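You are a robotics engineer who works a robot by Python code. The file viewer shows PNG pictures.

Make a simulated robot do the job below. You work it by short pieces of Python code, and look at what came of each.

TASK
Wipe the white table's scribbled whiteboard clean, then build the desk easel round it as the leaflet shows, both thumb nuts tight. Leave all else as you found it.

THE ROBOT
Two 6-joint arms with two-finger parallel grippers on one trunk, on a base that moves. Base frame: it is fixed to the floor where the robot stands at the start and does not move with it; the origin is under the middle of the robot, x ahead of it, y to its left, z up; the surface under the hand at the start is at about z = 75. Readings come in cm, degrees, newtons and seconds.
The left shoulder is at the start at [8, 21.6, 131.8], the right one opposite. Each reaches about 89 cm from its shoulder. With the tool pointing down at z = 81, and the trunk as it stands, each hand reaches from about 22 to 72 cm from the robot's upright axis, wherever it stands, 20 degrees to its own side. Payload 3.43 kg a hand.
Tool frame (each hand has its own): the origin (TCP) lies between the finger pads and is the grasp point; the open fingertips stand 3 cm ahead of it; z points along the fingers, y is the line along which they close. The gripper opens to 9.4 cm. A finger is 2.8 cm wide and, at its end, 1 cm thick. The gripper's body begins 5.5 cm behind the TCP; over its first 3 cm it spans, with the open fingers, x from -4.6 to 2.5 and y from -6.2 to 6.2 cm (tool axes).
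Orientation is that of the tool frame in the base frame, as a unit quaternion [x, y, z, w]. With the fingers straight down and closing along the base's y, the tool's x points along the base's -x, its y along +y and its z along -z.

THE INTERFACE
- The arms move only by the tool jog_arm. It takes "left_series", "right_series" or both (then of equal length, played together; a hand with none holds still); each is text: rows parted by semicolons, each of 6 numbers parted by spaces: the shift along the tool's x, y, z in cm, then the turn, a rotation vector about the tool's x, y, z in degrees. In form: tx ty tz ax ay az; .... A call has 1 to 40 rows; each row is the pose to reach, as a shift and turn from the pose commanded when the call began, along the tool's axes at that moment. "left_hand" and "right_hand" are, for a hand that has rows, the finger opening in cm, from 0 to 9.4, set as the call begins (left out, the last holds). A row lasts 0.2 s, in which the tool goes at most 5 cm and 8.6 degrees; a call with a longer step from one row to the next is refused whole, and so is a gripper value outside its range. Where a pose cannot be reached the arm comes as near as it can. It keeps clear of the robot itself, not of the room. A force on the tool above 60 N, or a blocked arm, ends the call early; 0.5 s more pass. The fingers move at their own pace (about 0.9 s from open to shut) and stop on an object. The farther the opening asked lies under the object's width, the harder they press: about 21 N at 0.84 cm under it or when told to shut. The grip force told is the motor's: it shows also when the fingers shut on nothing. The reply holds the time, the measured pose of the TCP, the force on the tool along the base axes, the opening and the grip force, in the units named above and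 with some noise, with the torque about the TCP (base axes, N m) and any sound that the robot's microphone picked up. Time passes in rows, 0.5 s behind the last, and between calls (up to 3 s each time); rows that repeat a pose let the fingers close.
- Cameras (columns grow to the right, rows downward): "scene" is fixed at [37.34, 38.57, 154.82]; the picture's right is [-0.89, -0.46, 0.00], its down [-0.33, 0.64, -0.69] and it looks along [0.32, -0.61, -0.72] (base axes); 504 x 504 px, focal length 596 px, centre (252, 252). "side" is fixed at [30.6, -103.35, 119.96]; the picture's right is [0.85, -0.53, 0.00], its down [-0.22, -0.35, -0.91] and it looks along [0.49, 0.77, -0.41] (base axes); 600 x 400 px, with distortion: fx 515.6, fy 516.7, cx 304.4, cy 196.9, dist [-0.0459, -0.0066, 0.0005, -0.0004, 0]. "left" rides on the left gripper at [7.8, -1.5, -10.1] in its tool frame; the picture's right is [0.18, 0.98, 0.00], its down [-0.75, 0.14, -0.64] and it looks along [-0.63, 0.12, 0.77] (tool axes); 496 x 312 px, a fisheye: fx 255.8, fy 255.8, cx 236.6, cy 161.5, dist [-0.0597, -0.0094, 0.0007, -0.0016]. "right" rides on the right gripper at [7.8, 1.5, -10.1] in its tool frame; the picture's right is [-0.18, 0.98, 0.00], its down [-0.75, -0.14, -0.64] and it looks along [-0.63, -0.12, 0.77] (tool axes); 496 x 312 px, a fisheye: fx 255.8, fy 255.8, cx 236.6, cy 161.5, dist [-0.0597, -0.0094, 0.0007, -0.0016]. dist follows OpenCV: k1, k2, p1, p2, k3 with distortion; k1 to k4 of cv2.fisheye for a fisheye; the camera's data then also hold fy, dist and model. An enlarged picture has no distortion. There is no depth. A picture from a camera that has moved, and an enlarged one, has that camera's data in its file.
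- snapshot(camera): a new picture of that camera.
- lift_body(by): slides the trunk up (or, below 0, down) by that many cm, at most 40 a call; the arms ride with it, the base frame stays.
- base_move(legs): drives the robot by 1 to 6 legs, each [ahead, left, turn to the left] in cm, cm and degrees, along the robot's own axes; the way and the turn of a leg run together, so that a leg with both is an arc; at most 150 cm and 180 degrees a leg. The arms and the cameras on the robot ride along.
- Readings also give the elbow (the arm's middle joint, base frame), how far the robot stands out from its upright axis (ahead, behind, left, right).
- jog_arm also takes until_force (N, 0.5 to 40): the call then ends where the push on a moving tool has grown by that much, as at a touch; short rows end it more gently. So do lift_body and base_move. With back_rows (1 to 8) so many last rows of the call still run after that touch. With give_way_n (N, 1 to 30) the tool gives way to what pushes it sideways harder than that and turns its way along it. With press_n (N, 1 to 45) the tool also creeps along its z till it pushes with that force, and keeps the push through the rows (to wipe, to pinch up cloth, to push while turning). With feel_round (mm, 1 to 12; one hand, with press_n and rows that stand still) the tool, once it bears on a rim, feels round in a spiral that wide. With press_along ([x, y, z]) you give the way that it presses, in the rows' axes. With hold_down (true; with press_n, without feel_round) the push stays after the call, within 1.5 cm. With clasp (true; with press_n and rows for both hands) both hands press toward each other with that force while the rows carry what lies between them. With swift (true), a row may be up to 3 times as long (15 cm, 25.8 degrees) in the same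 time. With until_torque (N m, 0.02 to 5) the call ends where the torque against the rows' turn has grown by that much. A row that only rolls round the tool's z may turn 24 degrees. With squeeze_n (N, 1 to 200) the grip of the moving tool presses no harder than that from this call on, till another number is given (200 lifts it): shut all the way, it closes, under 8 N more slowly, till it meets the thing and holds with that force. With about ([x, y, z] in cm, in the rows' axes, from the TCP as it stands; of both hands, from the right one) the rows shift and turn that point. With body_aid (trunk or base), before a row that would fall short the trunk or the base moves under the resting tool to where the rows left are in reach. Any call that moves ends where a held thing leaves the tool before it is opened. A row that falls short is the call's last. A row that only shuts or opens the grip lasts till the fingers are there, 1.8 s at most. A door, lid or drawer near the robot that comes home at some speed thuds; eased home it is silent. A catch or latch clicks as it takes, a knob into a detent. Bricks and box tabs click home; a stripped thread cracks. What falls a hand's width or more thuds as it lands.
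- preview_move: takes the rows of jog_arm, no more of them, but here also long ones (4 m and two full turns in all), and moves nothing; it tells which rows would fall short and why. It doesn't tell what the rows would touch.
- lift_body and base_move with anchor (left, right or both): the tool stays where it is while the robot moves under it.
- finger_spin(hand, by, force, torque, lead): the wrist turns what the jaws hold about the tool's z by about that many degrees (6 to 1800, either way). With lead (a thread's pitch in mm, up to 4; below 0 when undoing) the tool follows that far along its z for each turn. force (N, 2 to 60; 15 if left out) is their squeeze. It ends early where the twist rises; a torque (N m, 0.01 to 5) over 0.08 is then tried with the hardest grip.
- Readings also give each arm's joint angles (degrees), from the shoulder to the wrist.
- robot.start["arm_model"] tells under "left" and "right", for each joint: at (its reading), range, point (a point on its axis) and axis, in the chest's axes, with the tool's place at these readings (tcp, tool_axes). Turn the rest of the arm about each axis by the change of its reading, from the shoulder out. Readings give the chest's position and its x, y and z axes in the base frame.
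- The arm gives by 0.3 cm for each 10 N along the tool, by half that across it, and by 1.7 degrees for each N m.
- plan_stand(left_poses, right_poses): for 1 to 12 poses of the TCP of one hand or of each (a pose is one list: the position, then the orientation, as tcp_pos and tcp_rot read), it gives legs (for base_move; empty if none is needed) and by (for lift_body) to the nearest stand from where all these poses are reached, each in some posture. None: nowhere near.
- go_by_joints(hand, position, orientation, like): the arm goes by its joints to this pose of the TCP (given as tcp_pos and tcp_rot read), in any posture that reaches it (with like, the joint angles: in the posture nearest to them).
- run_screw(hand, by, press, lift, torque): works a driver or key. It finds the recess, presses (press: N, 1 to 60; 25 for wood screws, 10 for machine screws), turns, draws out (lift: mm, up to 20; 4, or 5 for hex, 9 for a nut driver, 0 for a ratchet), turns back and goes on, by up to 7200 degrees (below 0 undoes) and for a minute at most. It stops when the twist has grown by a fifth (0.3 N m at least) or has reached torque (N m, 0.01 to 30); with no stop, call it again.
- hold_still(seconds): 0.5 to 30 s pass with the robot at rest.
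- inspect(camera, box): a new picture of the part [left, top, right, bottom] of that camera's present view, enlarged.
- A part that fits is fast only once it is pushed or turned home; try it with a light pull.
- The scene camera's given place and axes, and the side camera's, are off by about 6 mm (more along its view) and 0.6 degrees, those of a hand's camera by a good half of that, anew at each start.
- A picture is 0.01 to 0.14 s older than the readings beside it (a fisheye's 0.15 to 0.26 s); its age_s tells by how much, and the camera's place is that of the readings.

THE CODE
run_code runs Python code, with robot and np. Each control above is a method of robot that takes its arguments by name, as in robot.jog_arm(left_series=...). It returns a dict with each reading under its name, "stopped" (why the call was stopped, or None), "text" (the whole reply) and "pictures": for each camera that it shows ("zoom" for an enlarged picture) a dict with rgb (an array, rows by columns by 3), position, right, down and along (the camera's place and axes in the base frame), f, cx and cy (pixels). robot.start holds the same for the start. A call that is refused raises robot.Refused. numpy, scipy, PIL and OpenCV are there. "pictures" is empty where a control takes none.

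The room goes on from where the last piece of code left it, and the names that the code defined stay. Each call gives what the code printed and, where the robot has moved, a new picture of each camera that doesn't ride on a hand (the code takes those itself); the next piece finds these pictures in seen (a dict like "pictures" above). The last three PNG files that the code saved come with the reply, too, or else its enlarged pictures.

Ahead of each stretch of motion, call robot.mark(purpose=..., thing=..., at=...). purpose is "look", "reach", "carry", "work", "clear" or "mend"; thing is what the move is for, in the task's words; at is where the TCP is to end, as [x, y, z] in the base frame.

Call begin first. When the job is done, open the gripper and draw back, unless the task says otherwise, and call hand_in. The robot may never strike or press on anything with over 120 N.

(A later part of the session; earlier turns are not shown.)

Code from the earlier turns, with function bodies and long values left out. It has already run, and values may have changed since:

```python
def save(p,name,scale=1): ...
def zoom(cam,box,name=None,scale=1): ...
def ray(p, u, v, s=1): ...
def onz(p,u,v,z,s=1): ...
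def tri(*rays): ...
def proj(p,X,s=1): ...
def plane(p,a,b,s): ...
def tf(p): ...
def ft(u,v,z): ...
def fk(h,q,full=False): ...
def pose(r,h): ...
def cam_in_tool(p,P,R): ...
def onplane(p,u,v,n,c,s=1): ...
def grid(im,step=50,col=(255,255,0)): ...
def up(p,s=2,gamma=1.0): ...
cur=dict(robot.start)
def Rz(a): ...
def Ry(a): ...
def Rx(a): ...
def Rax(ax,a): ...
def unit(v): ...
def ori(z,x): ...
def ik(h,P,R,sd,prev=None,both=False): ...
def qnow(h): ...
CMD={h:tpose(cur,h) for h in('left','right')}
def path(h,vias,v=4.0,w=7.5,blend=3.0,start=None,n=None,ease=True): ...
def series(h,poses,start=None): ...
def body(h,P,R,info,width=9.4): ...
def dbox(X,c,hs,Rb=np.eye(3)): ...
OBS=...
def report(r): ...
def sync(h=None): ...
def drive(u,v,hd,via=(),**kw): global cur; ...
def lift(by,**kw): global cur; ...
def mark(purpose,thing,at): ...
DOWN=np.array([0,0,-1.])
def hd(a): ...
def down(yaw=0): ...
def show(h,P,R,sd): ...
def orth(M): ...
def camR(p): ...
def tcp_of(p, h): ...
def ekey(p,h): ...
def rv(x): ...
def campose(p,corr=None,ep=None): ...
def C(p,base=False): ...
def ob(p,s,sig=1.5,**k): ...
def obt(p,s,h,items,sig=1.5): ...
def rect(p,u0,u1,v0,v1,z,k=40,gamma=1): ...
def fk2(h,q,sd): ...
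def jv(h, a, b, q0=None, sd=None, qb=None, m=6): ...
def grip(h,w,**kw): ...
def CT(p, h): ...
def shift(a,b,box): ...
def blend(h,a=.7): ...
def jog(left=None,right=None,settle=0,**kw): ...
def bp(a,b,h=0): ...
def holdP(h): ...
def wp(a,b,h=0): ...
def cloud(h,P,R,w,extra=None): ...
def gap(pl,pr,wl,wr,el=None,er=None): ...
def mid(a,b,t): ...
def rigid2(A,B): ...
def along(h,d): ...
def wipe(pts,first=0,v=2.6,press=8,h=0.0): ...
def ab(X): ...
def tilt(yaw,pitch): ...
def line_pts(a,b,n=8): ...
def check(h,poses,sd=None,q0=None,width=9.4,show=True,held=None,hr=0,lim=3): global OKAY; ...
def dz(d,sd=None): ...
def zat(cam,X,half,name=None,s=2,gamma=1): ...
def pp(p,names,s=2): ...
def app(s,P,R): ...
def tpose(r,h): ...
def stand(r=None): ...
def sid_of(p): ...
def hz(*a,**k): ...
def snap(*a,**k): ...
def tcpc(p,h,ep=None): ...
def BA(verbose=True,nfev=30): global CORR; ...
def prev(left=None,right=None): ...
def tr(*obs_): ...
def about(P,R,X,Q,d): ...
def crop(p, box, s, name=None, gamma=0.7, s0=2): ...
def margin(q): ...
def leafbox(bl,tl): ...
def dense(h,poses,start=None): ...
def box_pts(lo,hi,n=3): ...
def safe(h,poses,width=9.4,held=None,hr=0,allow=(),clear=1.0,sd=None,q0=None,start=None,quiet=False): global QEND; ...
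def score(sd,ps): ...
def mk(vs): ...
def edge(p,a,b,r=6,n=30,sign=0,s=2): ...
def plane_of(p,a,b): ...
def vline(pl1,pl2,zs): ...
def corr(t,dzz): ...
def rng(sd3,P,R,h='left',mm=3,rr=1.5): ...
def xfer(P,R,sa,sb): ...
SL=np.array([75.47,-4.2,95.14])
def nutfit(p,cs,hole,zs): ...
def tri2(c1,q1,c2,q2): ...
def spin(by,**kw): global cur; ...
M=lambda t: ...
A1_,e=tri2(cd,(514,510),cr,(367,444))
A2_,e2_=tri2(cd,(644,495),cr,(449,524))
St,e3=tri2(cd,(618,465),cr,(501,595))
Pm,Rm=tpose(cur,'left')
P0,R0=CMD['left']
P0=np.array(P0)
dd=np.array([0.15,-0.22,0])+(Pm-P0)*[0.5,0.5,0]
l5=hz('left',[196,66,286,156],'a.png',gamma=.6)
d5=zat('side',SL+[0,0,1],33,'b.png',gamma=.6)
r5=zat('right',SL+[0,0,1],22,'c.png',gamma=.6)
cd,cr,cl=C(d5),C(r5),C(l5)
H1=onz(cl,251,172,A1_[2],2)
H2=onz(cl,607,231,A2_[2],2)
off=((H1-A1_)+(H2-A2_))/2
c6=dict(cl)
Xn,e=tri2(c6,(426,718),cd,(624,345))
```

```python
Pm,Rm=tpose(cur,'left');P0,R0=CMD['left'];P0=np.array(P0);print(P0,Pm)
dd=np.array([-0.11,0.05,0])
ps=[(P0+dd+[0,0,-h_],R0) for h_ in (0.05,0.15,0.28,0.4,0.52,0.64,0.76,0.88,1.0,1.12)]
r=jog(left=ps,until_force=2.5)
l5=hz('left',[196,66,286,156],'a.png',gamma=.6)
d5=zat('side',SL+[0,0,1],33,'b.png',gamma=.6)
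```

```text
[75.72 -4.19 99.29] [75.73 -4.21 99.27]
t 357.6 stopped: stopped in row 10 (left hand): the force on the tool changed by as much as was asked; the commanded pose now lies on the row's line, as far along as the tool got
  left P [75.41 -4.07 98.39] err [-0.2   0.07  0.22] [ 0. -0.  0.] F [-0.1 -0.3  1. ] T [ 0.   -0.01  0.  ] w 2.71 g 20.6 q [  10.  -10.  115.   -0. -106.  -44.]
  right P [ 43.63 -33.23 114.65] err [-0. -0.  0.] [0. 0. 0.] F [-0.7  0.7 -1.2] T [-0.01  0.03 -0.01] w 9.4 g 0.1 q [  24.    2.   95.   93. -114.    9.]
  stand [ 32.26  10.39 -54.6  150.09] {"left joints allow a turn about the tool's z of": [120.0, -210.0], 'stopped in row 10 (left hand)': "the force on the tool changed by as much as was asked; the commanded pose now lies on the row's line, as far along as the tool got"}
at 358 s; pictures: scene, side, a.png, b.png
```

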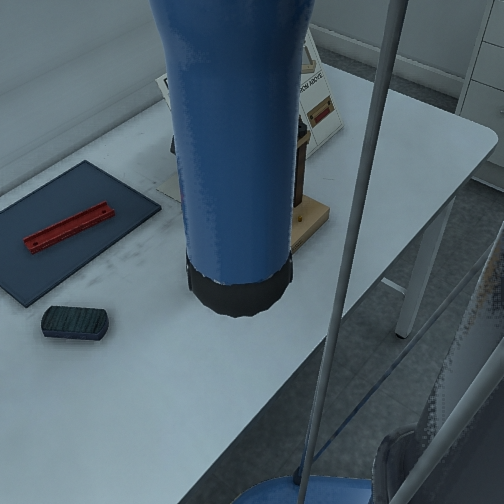

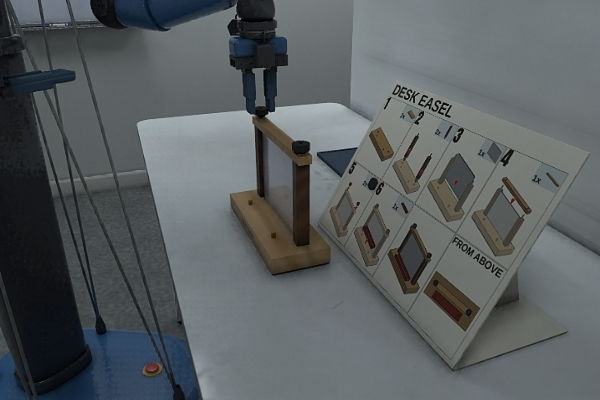

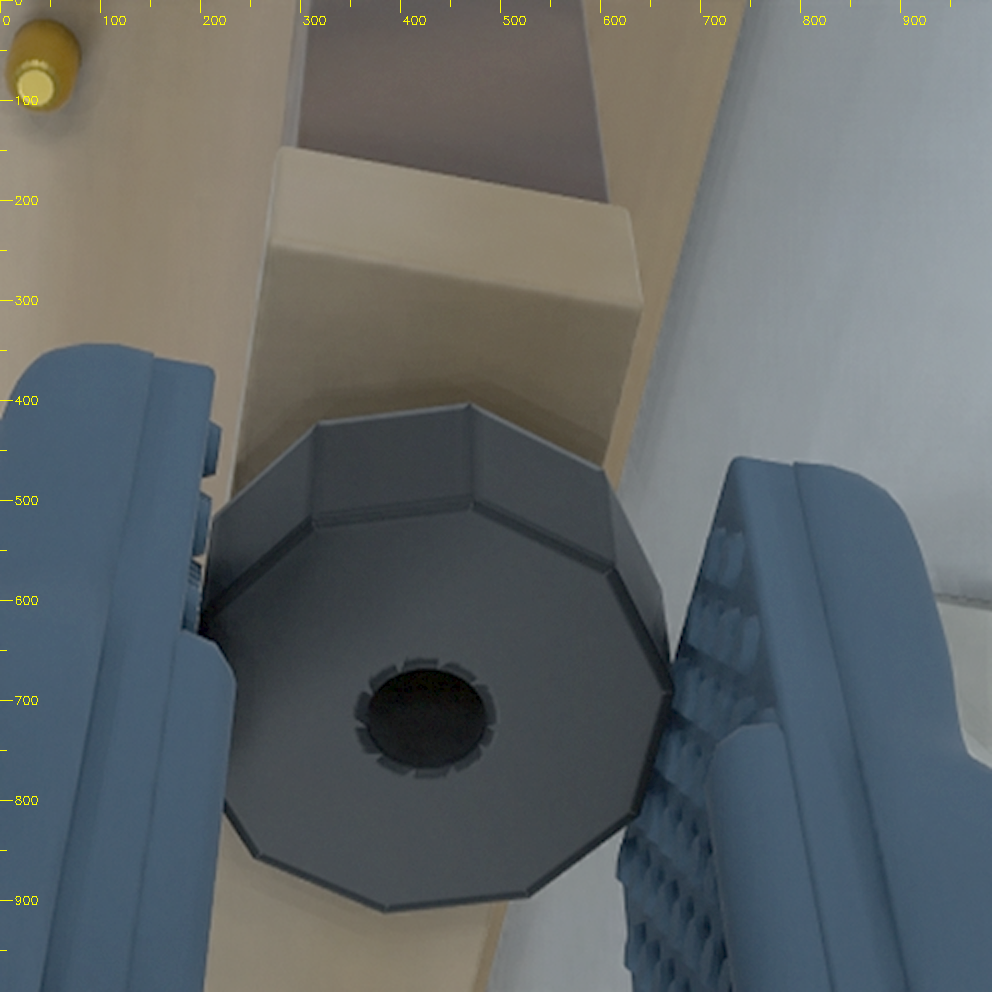

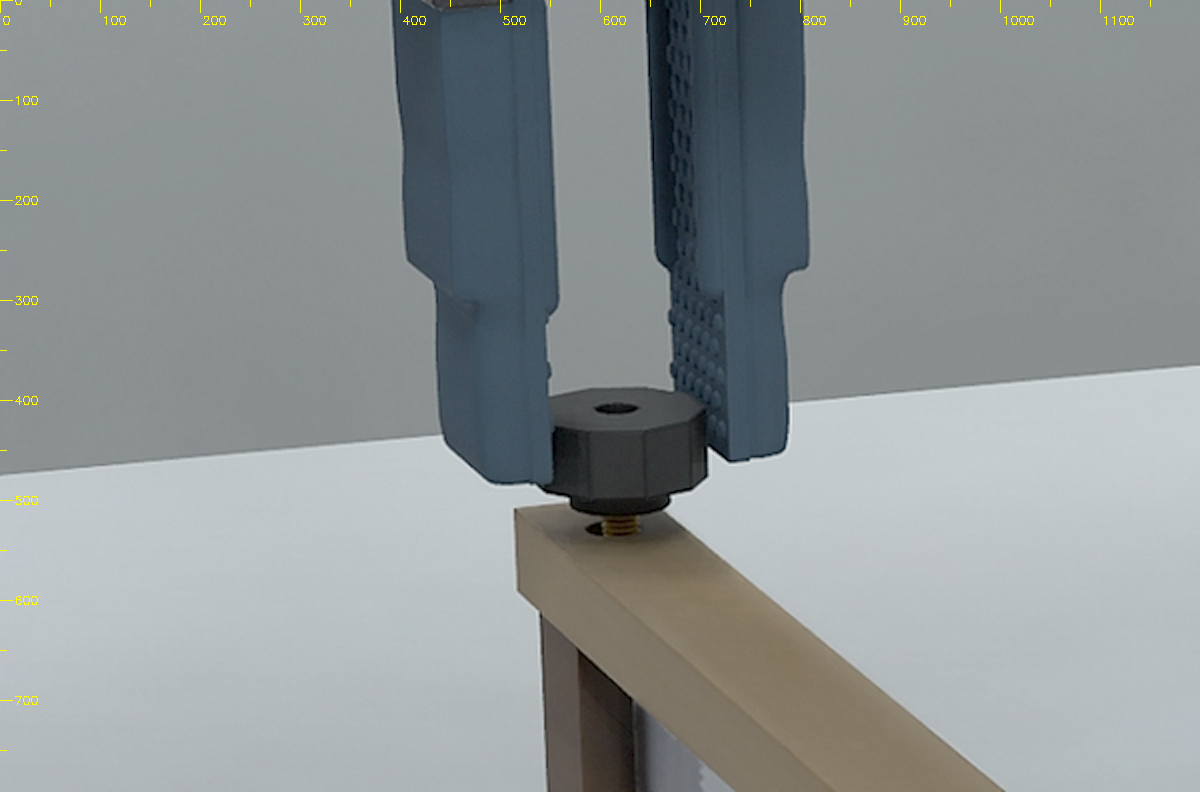

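```python
r=spin(1300,lead=1.0,force=12)
l5=hz('left',[196,66,286,156],'a.png',gamma=.6)
d5=zat('side',SL+[0,0,1],33,'b.png',gamma=.6)
b1=zat('side',[75,-15,80],50,'c.png')
```

```text
t 417.0 stopped: None
  left P [75.51 -4.22 98.  ] err [0. 0. 0.] [0. 0. 0.] F [-0.   0.1 -0.4] T [-0.01 -0.03  0.01] w 4.22 g 0.0 q [  11.  -10.  115.    0. -105. -145.]
  right P [ 43.63 -33.24 114.65] err [0. 0. 0.] [0. 0. 0.] F [-0.6  0.3 -1.1] T [-0.04  0.02  0.01] w 9.4 g 0.1 q [  24.    2.   95.   93. -114.    9.]
  stand [ 32.27  10.38 -54.6  150.09] {'left_mean force': [-0.27, -0.22, 0.52], 'right_mean force': [-0.09, 0.06, -0.12], 'fingers rolled': 1000.0, 'strokes': 7}
['fingers rolled: 1000.0', 'strokes: 7']
at 417 s; pictures: scene, side, a.png, b.png, c.png
```

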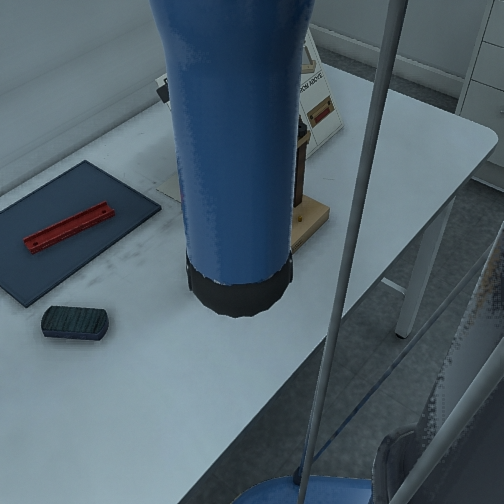

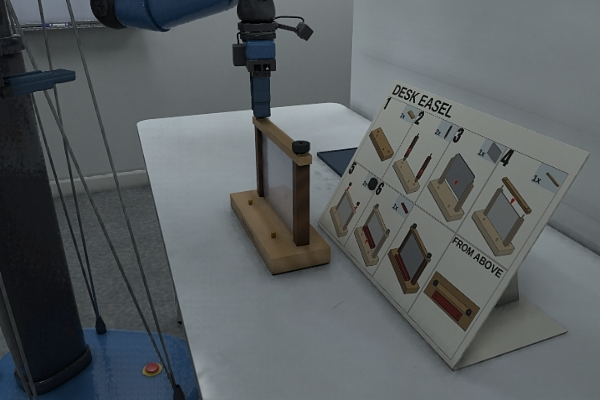

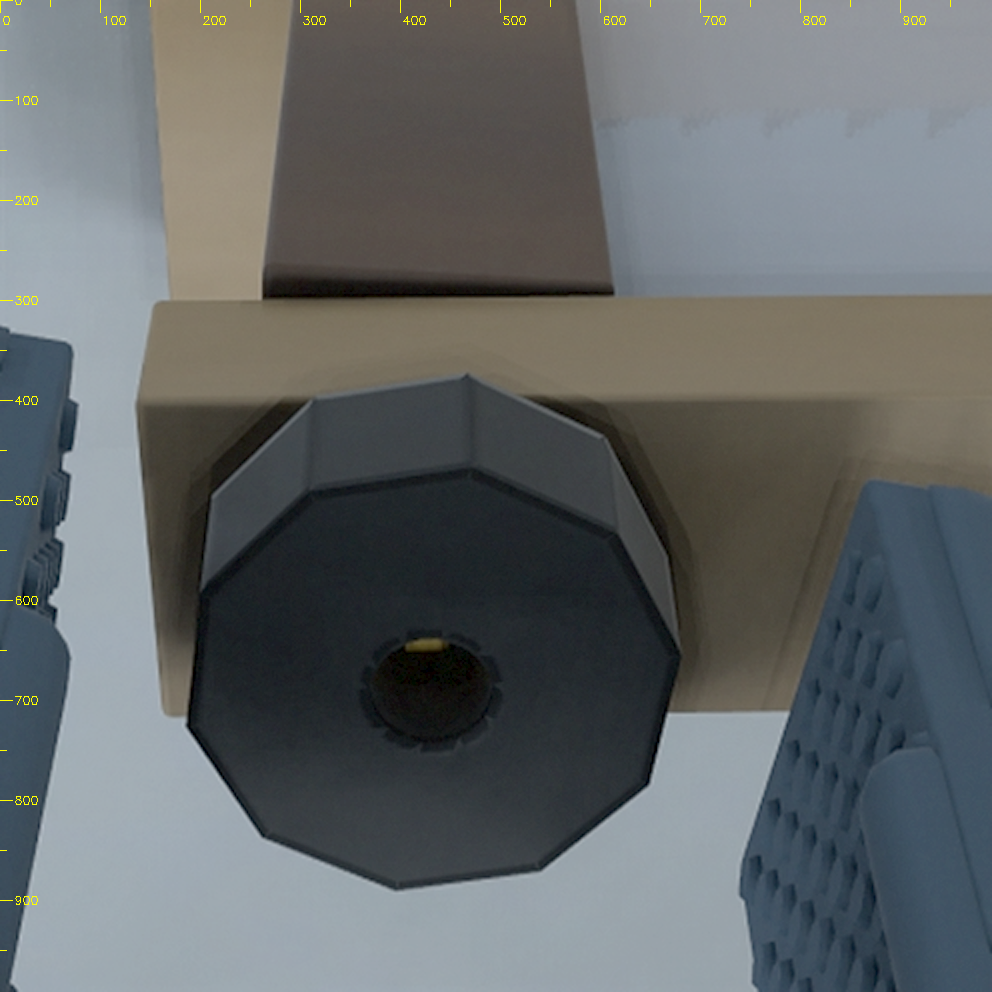

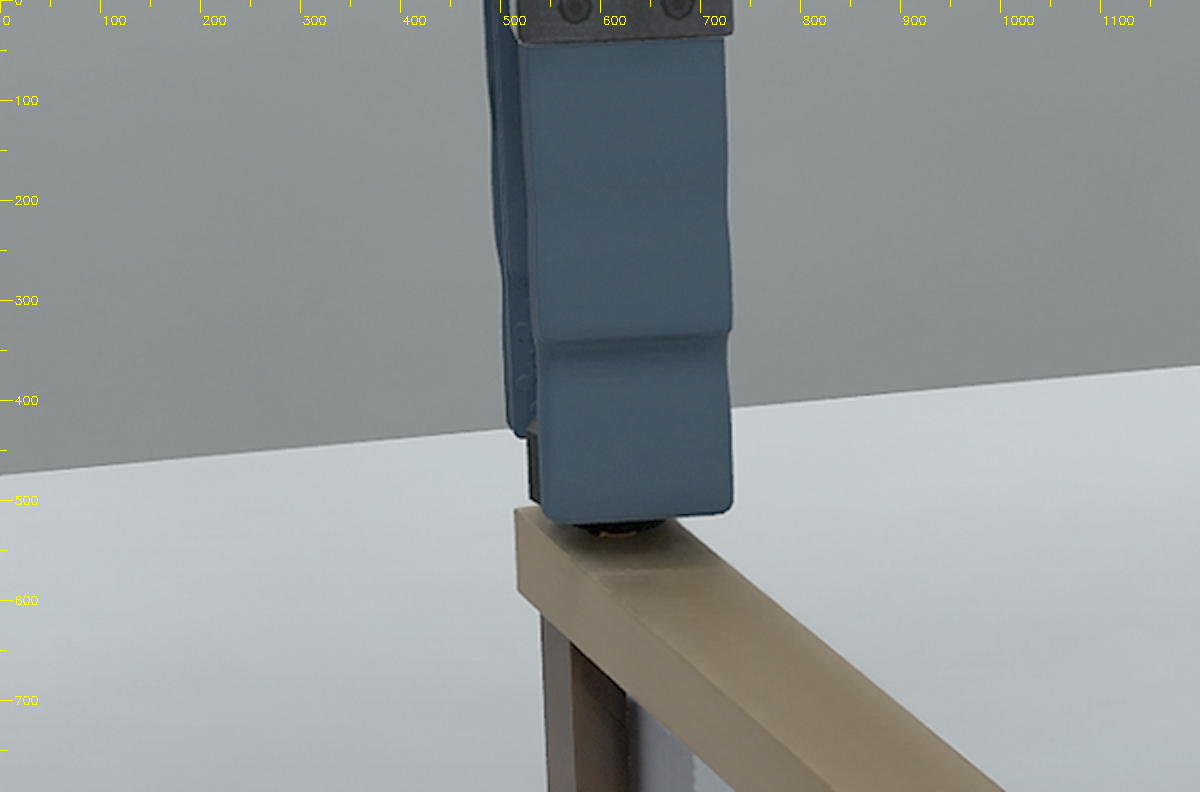

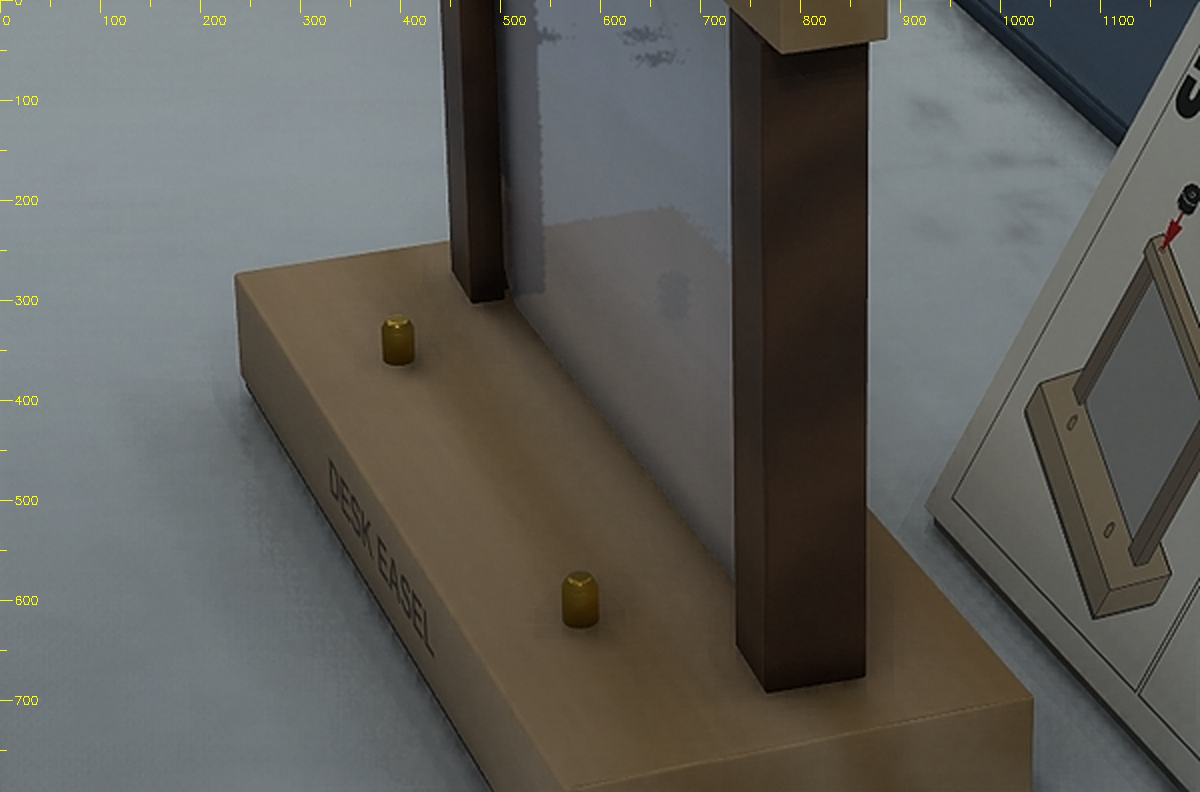

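```python
ct=CT(l5,'left');o=onplane(ct,431,691,[0,0,1],2.15,2);print(o)
P0,R0=CMD['left'];P0=np.array(P0)
r=jog(left=[(P0+R0@np.array([o[0]*0.6,o[1]*0.6,0.38]),R0)])
r=spin(1100,lead=1.0,force=12,torque=0.4)
l5=hz('left',[196,66,286,156],'a.png',gamma=.6)
d5=zat('side',SL+[0,0,1],33,'b.png',gamma=.6)
b1=zat('side',[75,-15,80],50,'c.png')
```

```text
[ 0.1  -0.01  2.15]
t 417.5 stopped: None
  left P [75.66 -4.08 97.74] err [0.08 0.15 0.12] [-0.   0.1 -0. ] F [ 0.5 -0.5  0.5] T [-0.    0.01  0.  ] w 4.22 g 0.1 q [  11.  -10.  114.    0. -104. -145.]
  right P [ 43.66 -33.25 114.57] err [ 0.02 -0.02 -0.08] [0. 0. 0.] F [-0.1 -0.  -0.3] T [-0.02  0.04 -0.02] w 9.4 g 0.1 q [  24.    2.   95.   93. -114.    9.]
  stand [ 32.27  10.39 -54.6  150.09] {"left joints allow a turn about the tool's z of": [20.0, -310.0]}
t 474.5 stopped: the twist at the wrist rose to the torque asked for
  left P [75.68 -4.24 97.55] err [0. 0. 0.] [0. 0. 0.] F [ 1.3 -0.2  0.8] T [-0.01  0.01  0.02] w 4.31 g 0.0 q [  11.   -9.  114.    0. -105.  -98.]
  right P [ 43.66 -33.25 114.56] err [0. 0. 0.] [0. 0. 0.] F [-1.6  0.6  0.1] T [-0.03  0.    0.01] w 9.4 g 0.0 q [  24.    2.   95.   93. -114.    9.]
  stand [ 32.27  10.38 -54.6  150.09] {'left_mean force': [0.09, 0.19, 0.38], 'right_mean force': [0.07, 0.24, 0.09], 'fingers rolled': 667.0, 'strokes': 6}
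['fingers rolled: 667.0', 'strokes: 6', 'stopped: the twist at the wrist rose to the torque asked for']
at 475 s; pictures: scene, side, a.png, b.png, c.png
```

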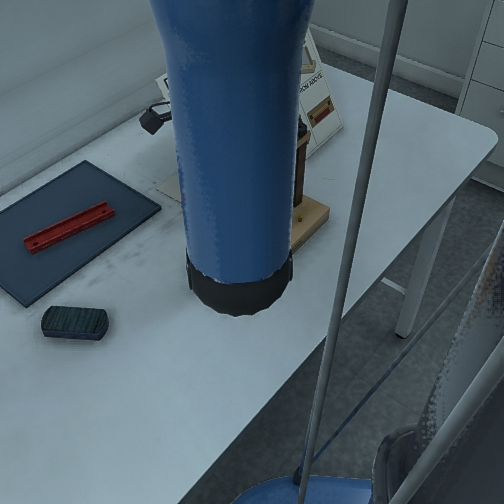

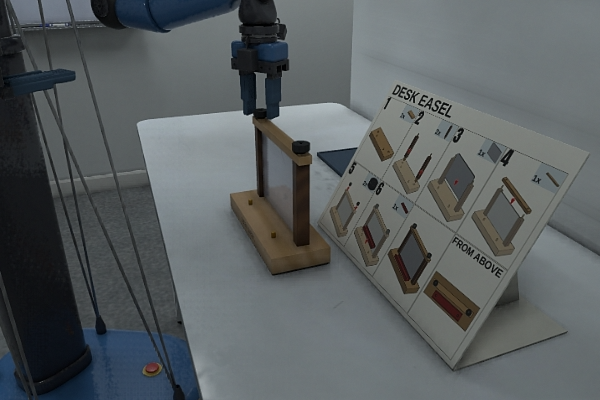

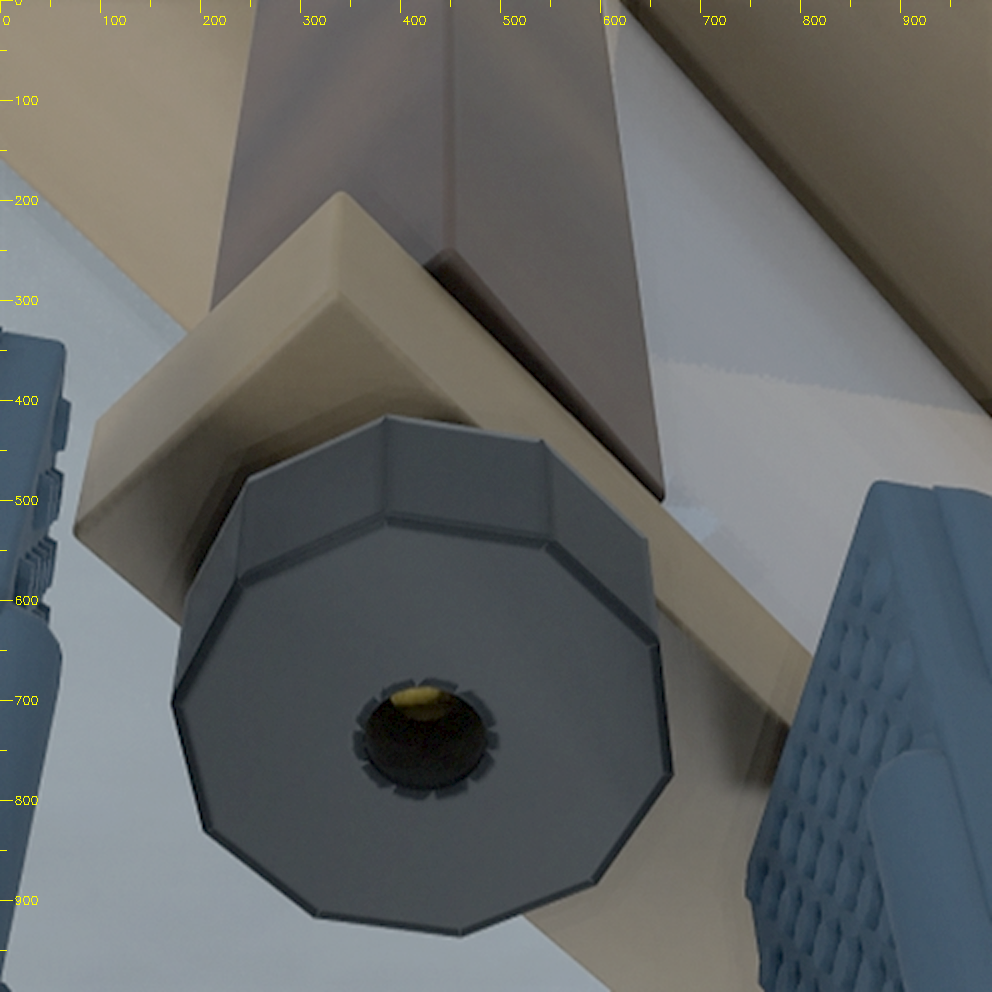

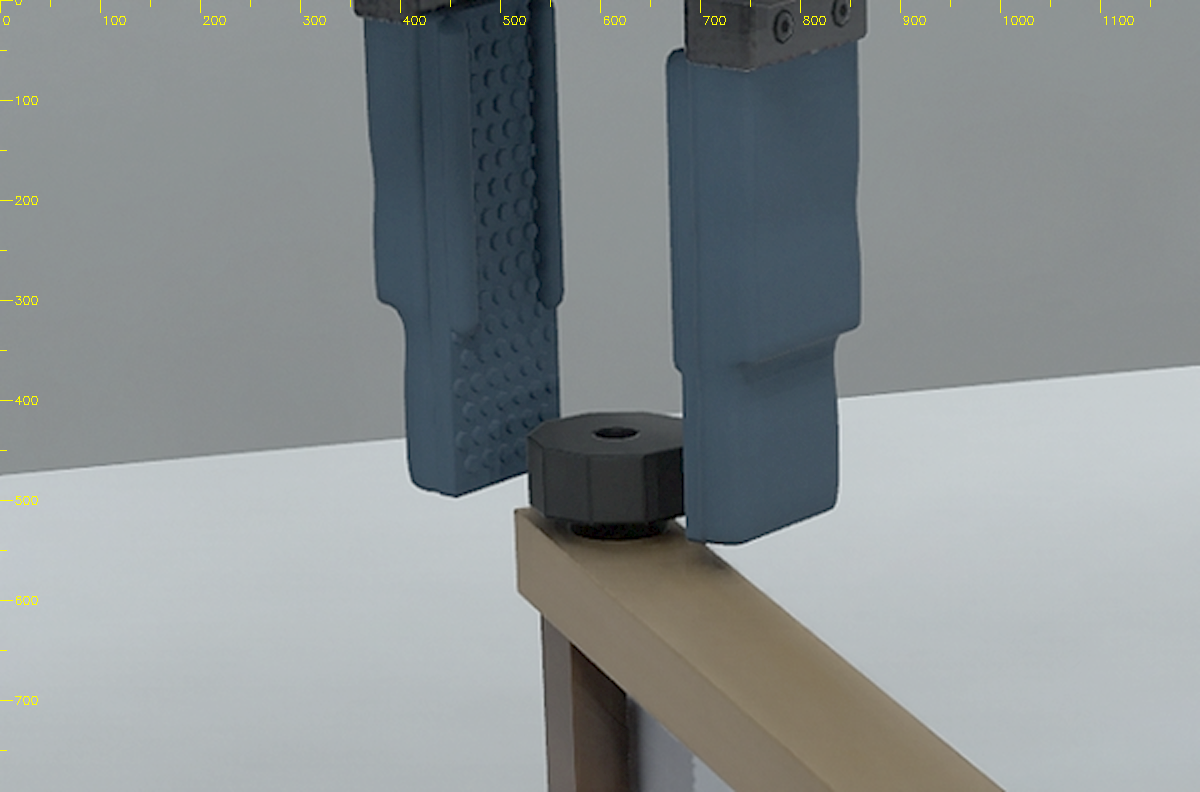

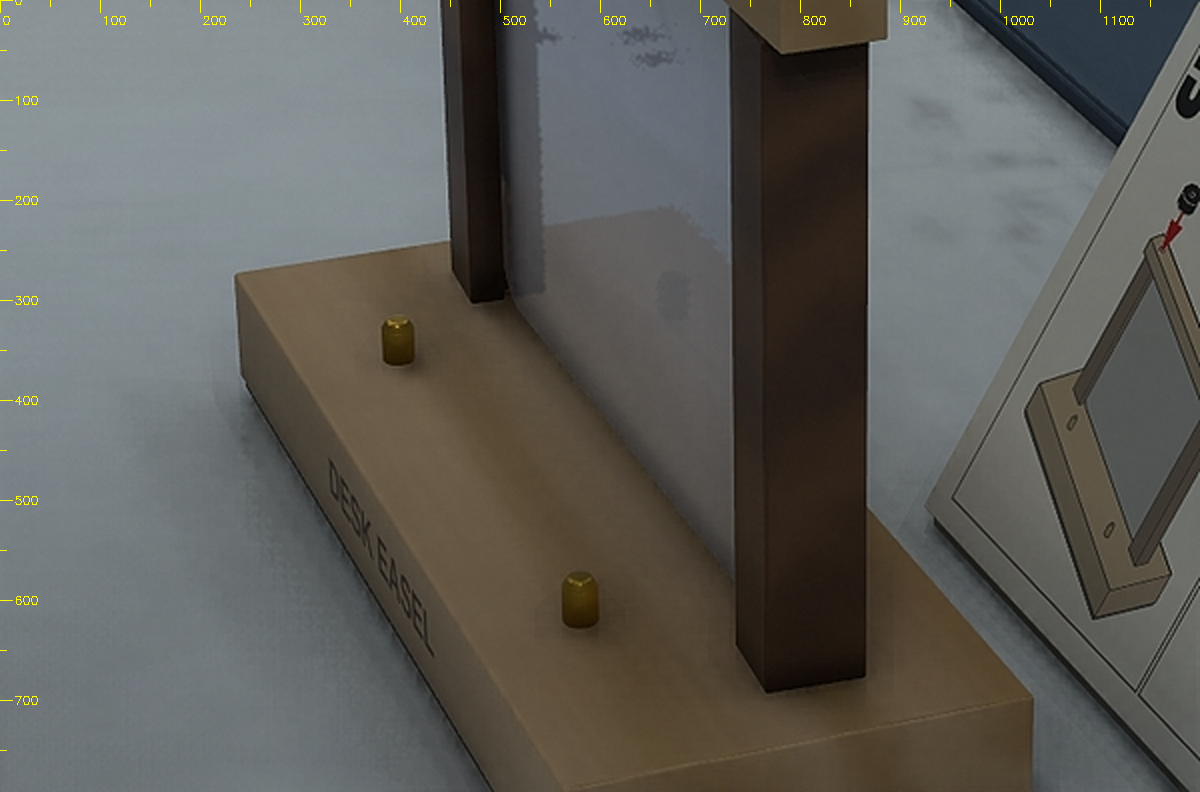

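```python
OBS['nutL']=(np.array([75.52,-4.3,94.9]),np.array([1.42,1.42,0.8]),Rz(38))
OBS['nutR']=(np.array([76.1,-25.05,94.9]),np.array([1.42,1.42,0.8]),Rz(0))
hL,hR=np.array([106.9,12.19,0]),np.array([103.87,-1.55,0]);ax=unit(hL-hR);lyaw=np.degrees(np.arctan2(ax[1],ax[0]));print(lyaw,np.linalg.norm(hL-hR))
Rl=ori(DOWN,ax);Pl=hL-ax*6.2-Rl[:,1]*1.6;Pl[2]=79.55;print(Pl)
P0,R0=CMD['left'];P0=np.array(P0);M=lambda t:mid((P0,R0),(P0,Rl),t)[1]
Pp=Pl+[0,0,13.3]
ps=path('left',[(P0+[0,0,3.1],R0),((80,-2.5,100.5),Ry(-2)@M(.15)),((92,2,98),M(.6)),(Pp,Rl)],blend=1.0)
ok=safe('left',ps,width=4.3,clear=0.25) and prev(left=ps)
sd=dz(-10);ok=ok and safe('left',[(Pl+[0,0,3.3],Rl),(Pl+[0,0,1.5],Rl)],width=4.3,sd=sd,start=(Pl+[0,0,3.3],Rl),q0=QEND,clear=0.3)
if ok:
    mark('reach','red ledge',Pl)
    r=jog(left=ps,settle=1)
    e2=zat('side',[75.8,-14,94],33,'b.png',gamma=.7)
    e3=hz('right',[70,0,220,150],'c.png',gamma=.7)
    r=lift(-10)
    ps=path('left',[(Pl+[0,0,1.7],Rl)],v=0.8)
    r=jog(left=ps,lw=1.8,settle=2)
    l2=hz('left',[170,0,370,200],'a.png',gamma=.7)
```

```text
77.56394670949427 14.070127931188118
[104.     6.48  79.55]
left OK rows 11 margin 5.2 reach 5.9 qmin [  11.   -9.   61.   -1. -110. -100.] qmax [ 43.  26. 117.   0. -86. -91.] qend [ 43.  26.  61.   0. -86. -91.] 
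   near {('fing', 'postL'): (2.3, 0), ('fing', 'studL'): (1.6, 0), ('fing', 'board'): (2.3, 0), ('fing', 'bar'): (0.8, 0), ('fing', 'nutL'): (0.7, 0)}  
preview: every row is in reach
left OK rows 2 margin 28.7 reach 4.8 qmin [ 43.  26.  56.   0. -86. -91.] qmax [ 43.  27.  61.   0. -83. -91.] qend [ 43.  27.  56.   0. -83. -91.] 
   near {('fing', 'ledge'): (0.9, 1), ('fing', 'trayfloor'): (2.4, 1)}  
t 477.4 stopped: None
  left P [103.87   6.62  92.91] err [-0.13  0.14  0.06] [-0.4  0.2  0.2] F [-0.1 -0.3 -0.1] T [-0.04 -0.02  0.02] w 4.31 g 0.0 q [ 44.  26.  61.   0. -87. -91.]
  right P [ 43.65 -33.26 114.56] err [-0.01 -0.    0.  ] [0. 0. 0.] F [ 0.2 -0.4  0.6] T [ 0.01 -0.01  0.05] w 9.4 g 0.1 q [  24.    2.   95.   93. -114.    9.]
  stand [ 32.25  10.38 -54.6  150.09] {"left joints allow a turn about the tool's z of": [80.0, -260.0]}
t 479.1 stopped: None
  left P [103.96   6.46  82.98] err [0. 0. 0.] [0. 0. 0.] F [ 0.7 -0.2  0.5] T [-0.02 -0.    0.02] w 4.31 g 0.1 q [ 44.  25.  61.   0. -87. -91.]
  right P [ 43.66 -33.21 104.77] err [0. 0. 0.] [0. 0. 0.] F [-0.1  0.7  0. ] T [-0.02  0.01  0.  ] w 9.4 g 0.1 q [  23.    2.   95.   93. -114.    9.]
  stand [ 32.31  10.3  -54.6  140.11] {}
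t 480.4 stopped: None
  left P [103.87   6.53  81.29] err [-0.13  0.05  0.04] [-0.  -0.2 -0.3] F [ 0.2 -1.   0.5] T [-0.02  0.03  0.  ] w 1.79 g 0.1 q [ 44.  26.  57.  -0. -83. -92.]
  right P [ 43.68 -33.21 104.73] err [ 0.02  0.   -0.04] [0. 0. 0.] F [0.2 0.6 0.1] T [0.01 0.03 0.01] w 9.4 g 0.0 q [  23.    2.   95.   93. -114.    9.]
  stand [ 32.33  10.29 -54.6  140.11] {'left_mean force': [0.1, 0.02, -0.08], 'right_mean force': [-0.02, -0.05, -0.25], "left joints allow a turn about the tool's z of": [80.0, -260.0]}
at 480 s; pictures: scene, side, b.png, c.png, a.png
```

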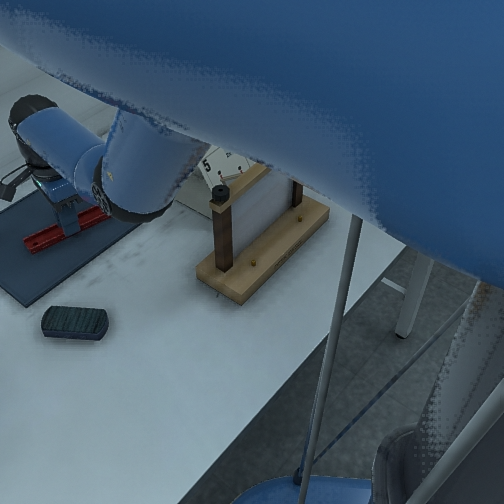

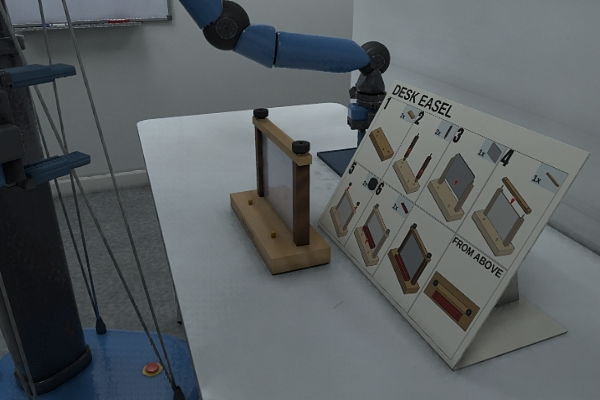

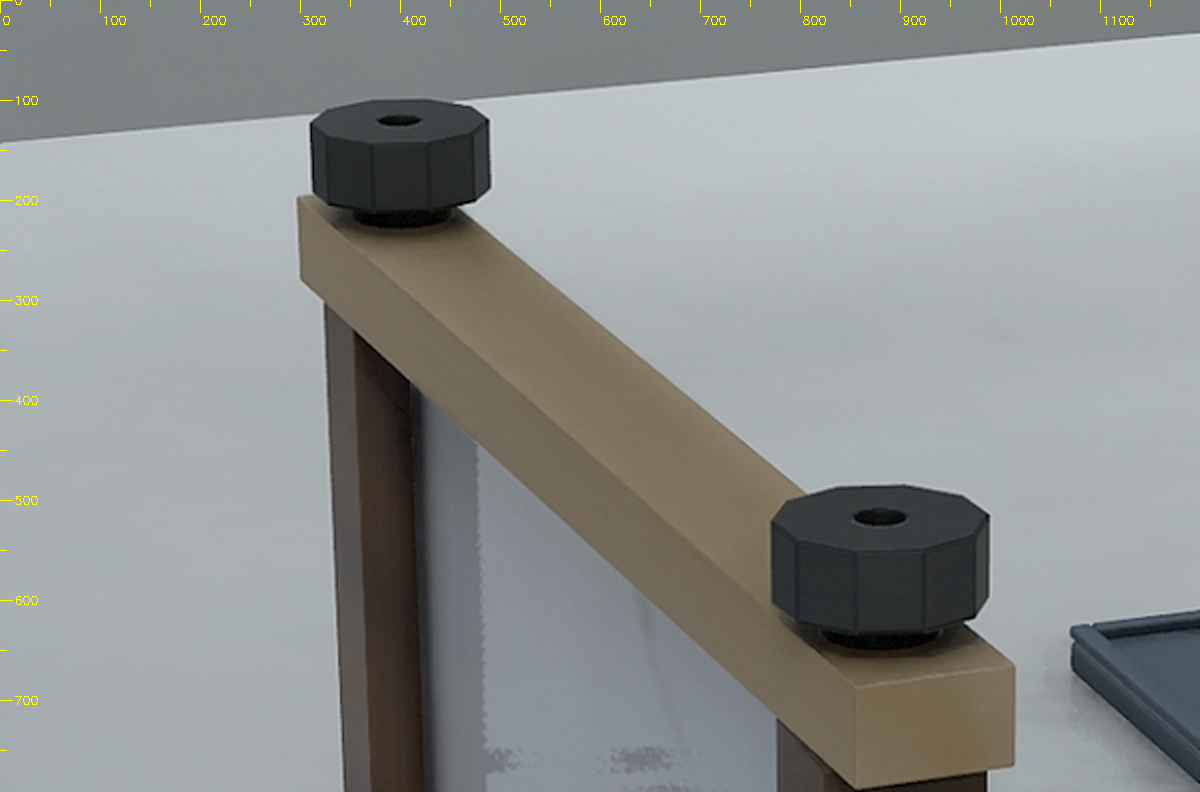

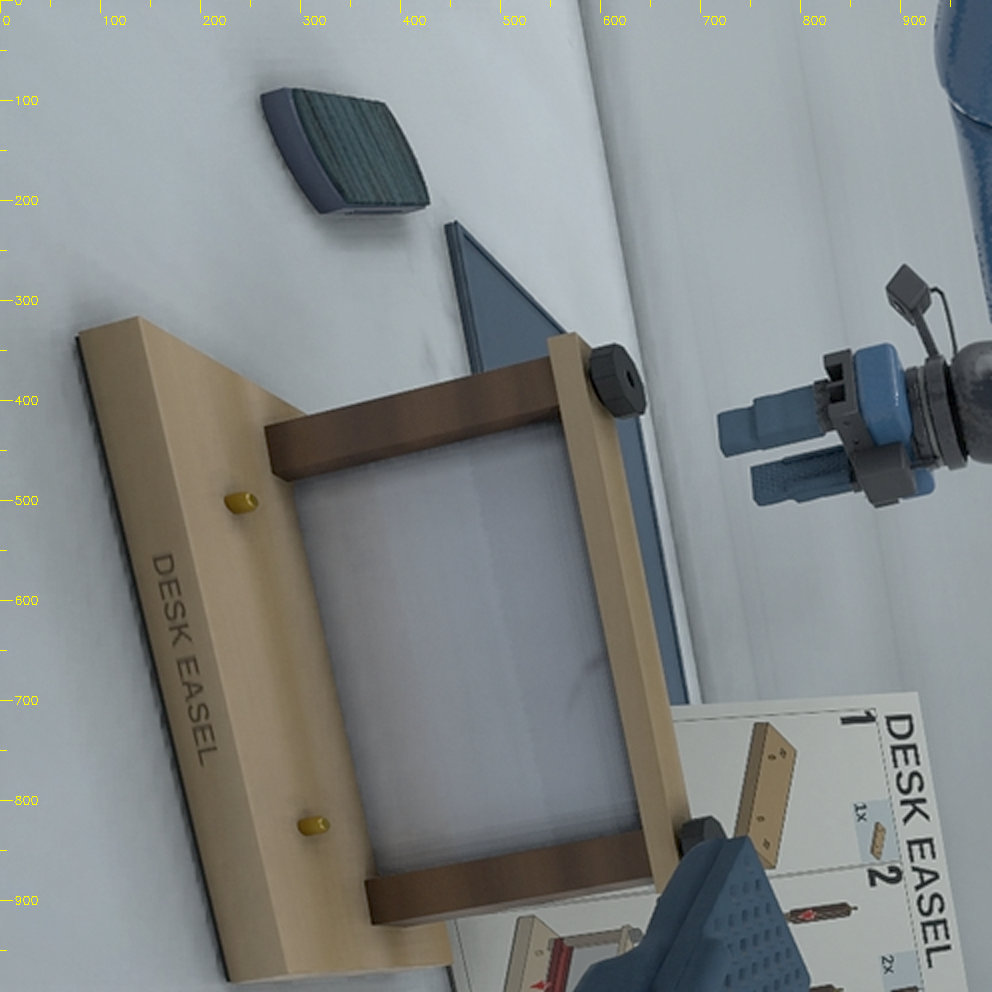

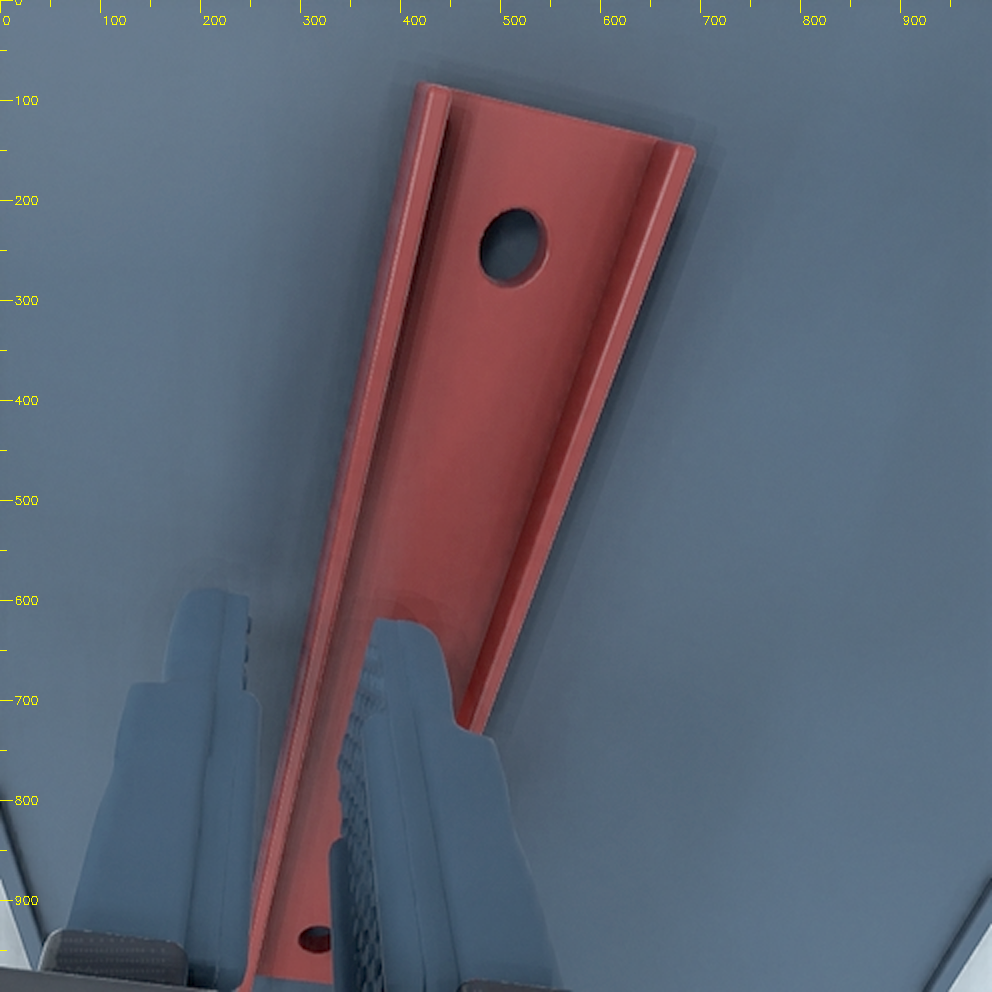

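```python
l3=hz('left',[205,150,255,200],'a.png',gamma=.7)
ct=CT(l2,'left')
for zz in (4.6,4.8,5.0):
    a_=onplane(ct,514,247,[0,0,1],zz,2);b_=onplane(ct,317,939,[0,0,1],zz,2);print(zz,a_.round(2),b_.round(2),np.linalg.norm(a_-b_).round(2))
for q in [(428,86),(451,91),(673,142),(696,150),(330,540),(345,540),(262,900),(270,900)]:
    print(q,onplane(ct,*q,[0,0,1],3.8,2).round(2))
```

```text
4.6 [6.27 1.85 4.6 ] [-7.51  1.85  4.6 ] 13.78
4.8 [6.25 1.9  4.8 ] [-7.72  1.89  4.8 ] 13.97
5.0 [6.23 1.94 5.  ] [-7.93  1.94  5.  ] 14.16
(428, 86) [7.7  0.16 3.8 ]
(451, 91) [7.7  0.44 3.8 ]
(673, 142) [7.73 3.21 3.8 ]
(696, 150) [7.71 3.51 3.8 ]
(330, 540) [2.13 0.14 3.8 ]
(345, 540) [2.17 0.37 3.8 ]
(262, 900) [-5.73  0.31  3.8 ]
(270, 900) [-5.7   0.48  3.8 ]
at 480 s; pictures: a.png
```

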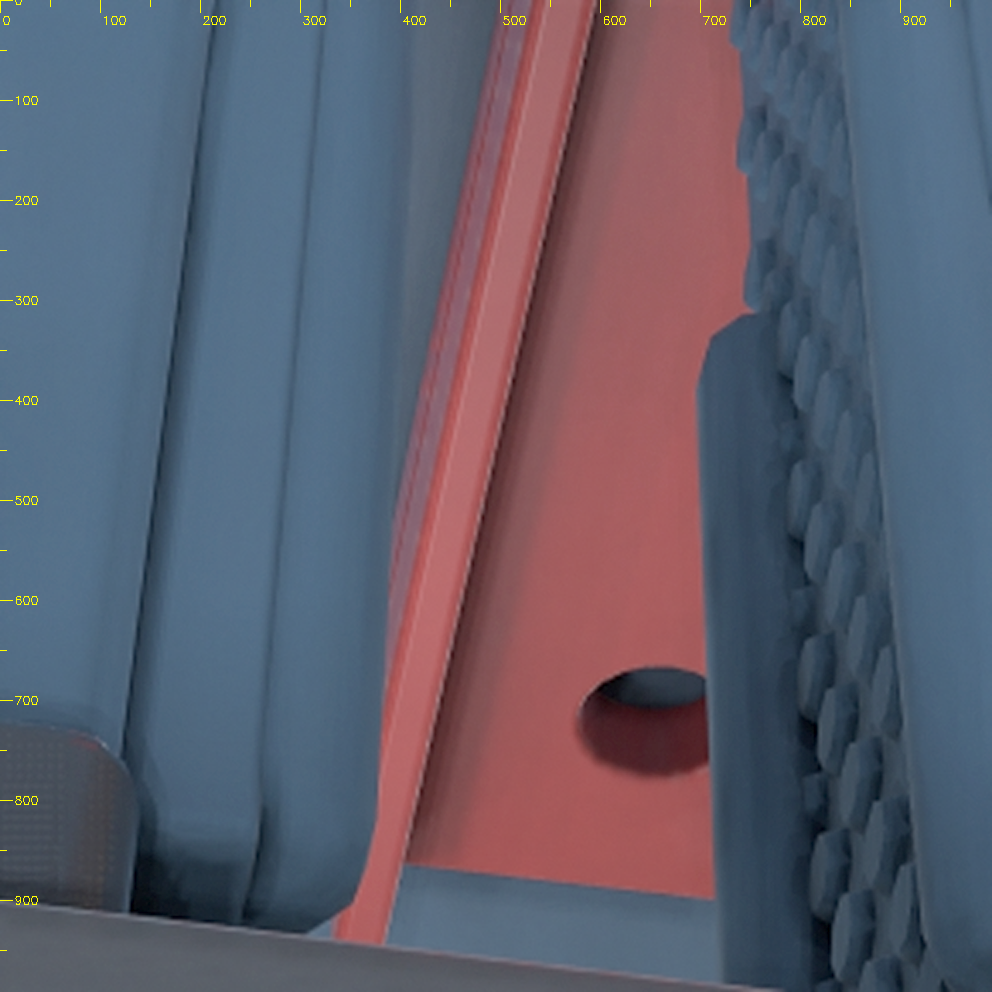

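```python
Pm,Rm=tpose(cur,'left');P0,R0=CMD['left'];P0=np.array(P0);print(P0,Pm)
base_=(P0+Pm)/2
ps=path('left',[(base_+R0@np.array([0,0.28,0.7]),R0),(base_+R0@np.array([0,0.28,1.65]),R0)],v=0.6,blend=0.3)
r=jog(left=ps,until_force=3)
l3=hz('left',[170,0,370,200],'a.png',gamma=.7)
if not r['stopped']:
    r=jog(left=[CMD['left']],lw=0,squeeze_n=200)
    l4=hz('left',[170,0,370,200],'b.png',gamma=.7)
```

```text
[103.91   6.51  81.28] [103.87   6.53  81.29]
t 481.8 stopped: None
  left P [104.12   6.42  79.54] err [-0.05 -0.04 -0.09] [-0.  -0.  -0.1] F [ 0.1 -0.6 -0.5] T [ 0.02 -0.01  0.02] w 1.79 g 0.0 q [ 44.  28.  51.  -0. -79. -92.]
  right P [ 43.68 -33.22 104.72] err [ 0.01 -0.01 -0.02] [0. 0. 0.] F [-0.2  0.5 -0.1] T [0.01 0.01 0.  ] w 9.4 g 0.1 q [  23.    2.   95.   93. -114.    9.]
  stand [ 32.34  10.29 -54.6  140.11] {"left joints allow a turn about the tool's z of": [80.0, -260.0]}
t 482.8 stopped: None
  left P [104.14   6.44  79.52] err [ 0.02  0.02 -0.02] [ 0.   0.2 -0. ] F [ 0.  -0.1 -0.2] T [0.01 0.   0.02] w 0.22 g 20.6 q [ 44.  28.  51.  -0. -79. -92.]
  right P [ 43.68 -33.22 104.72] err [0. 0. 0.] [0. 0. 0.] F [-0.2 -0.2  0.7] T [-0.01  0.02 -0.02] w 9.4 g 0.0 q [  23.    2.   95.   93. -114.    9.]
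  stand [ 32.34  10.29 -54.6  140.11] {'left_mean force': [-0.02, -0.07, -0.17], 'right_mean force': [0.16, -0.28, -0.09], "left joints allow a turn about the tool's z of": [80.0, -260.0]}
at 483 s; pictures: scene, side, a.png, b.png
```

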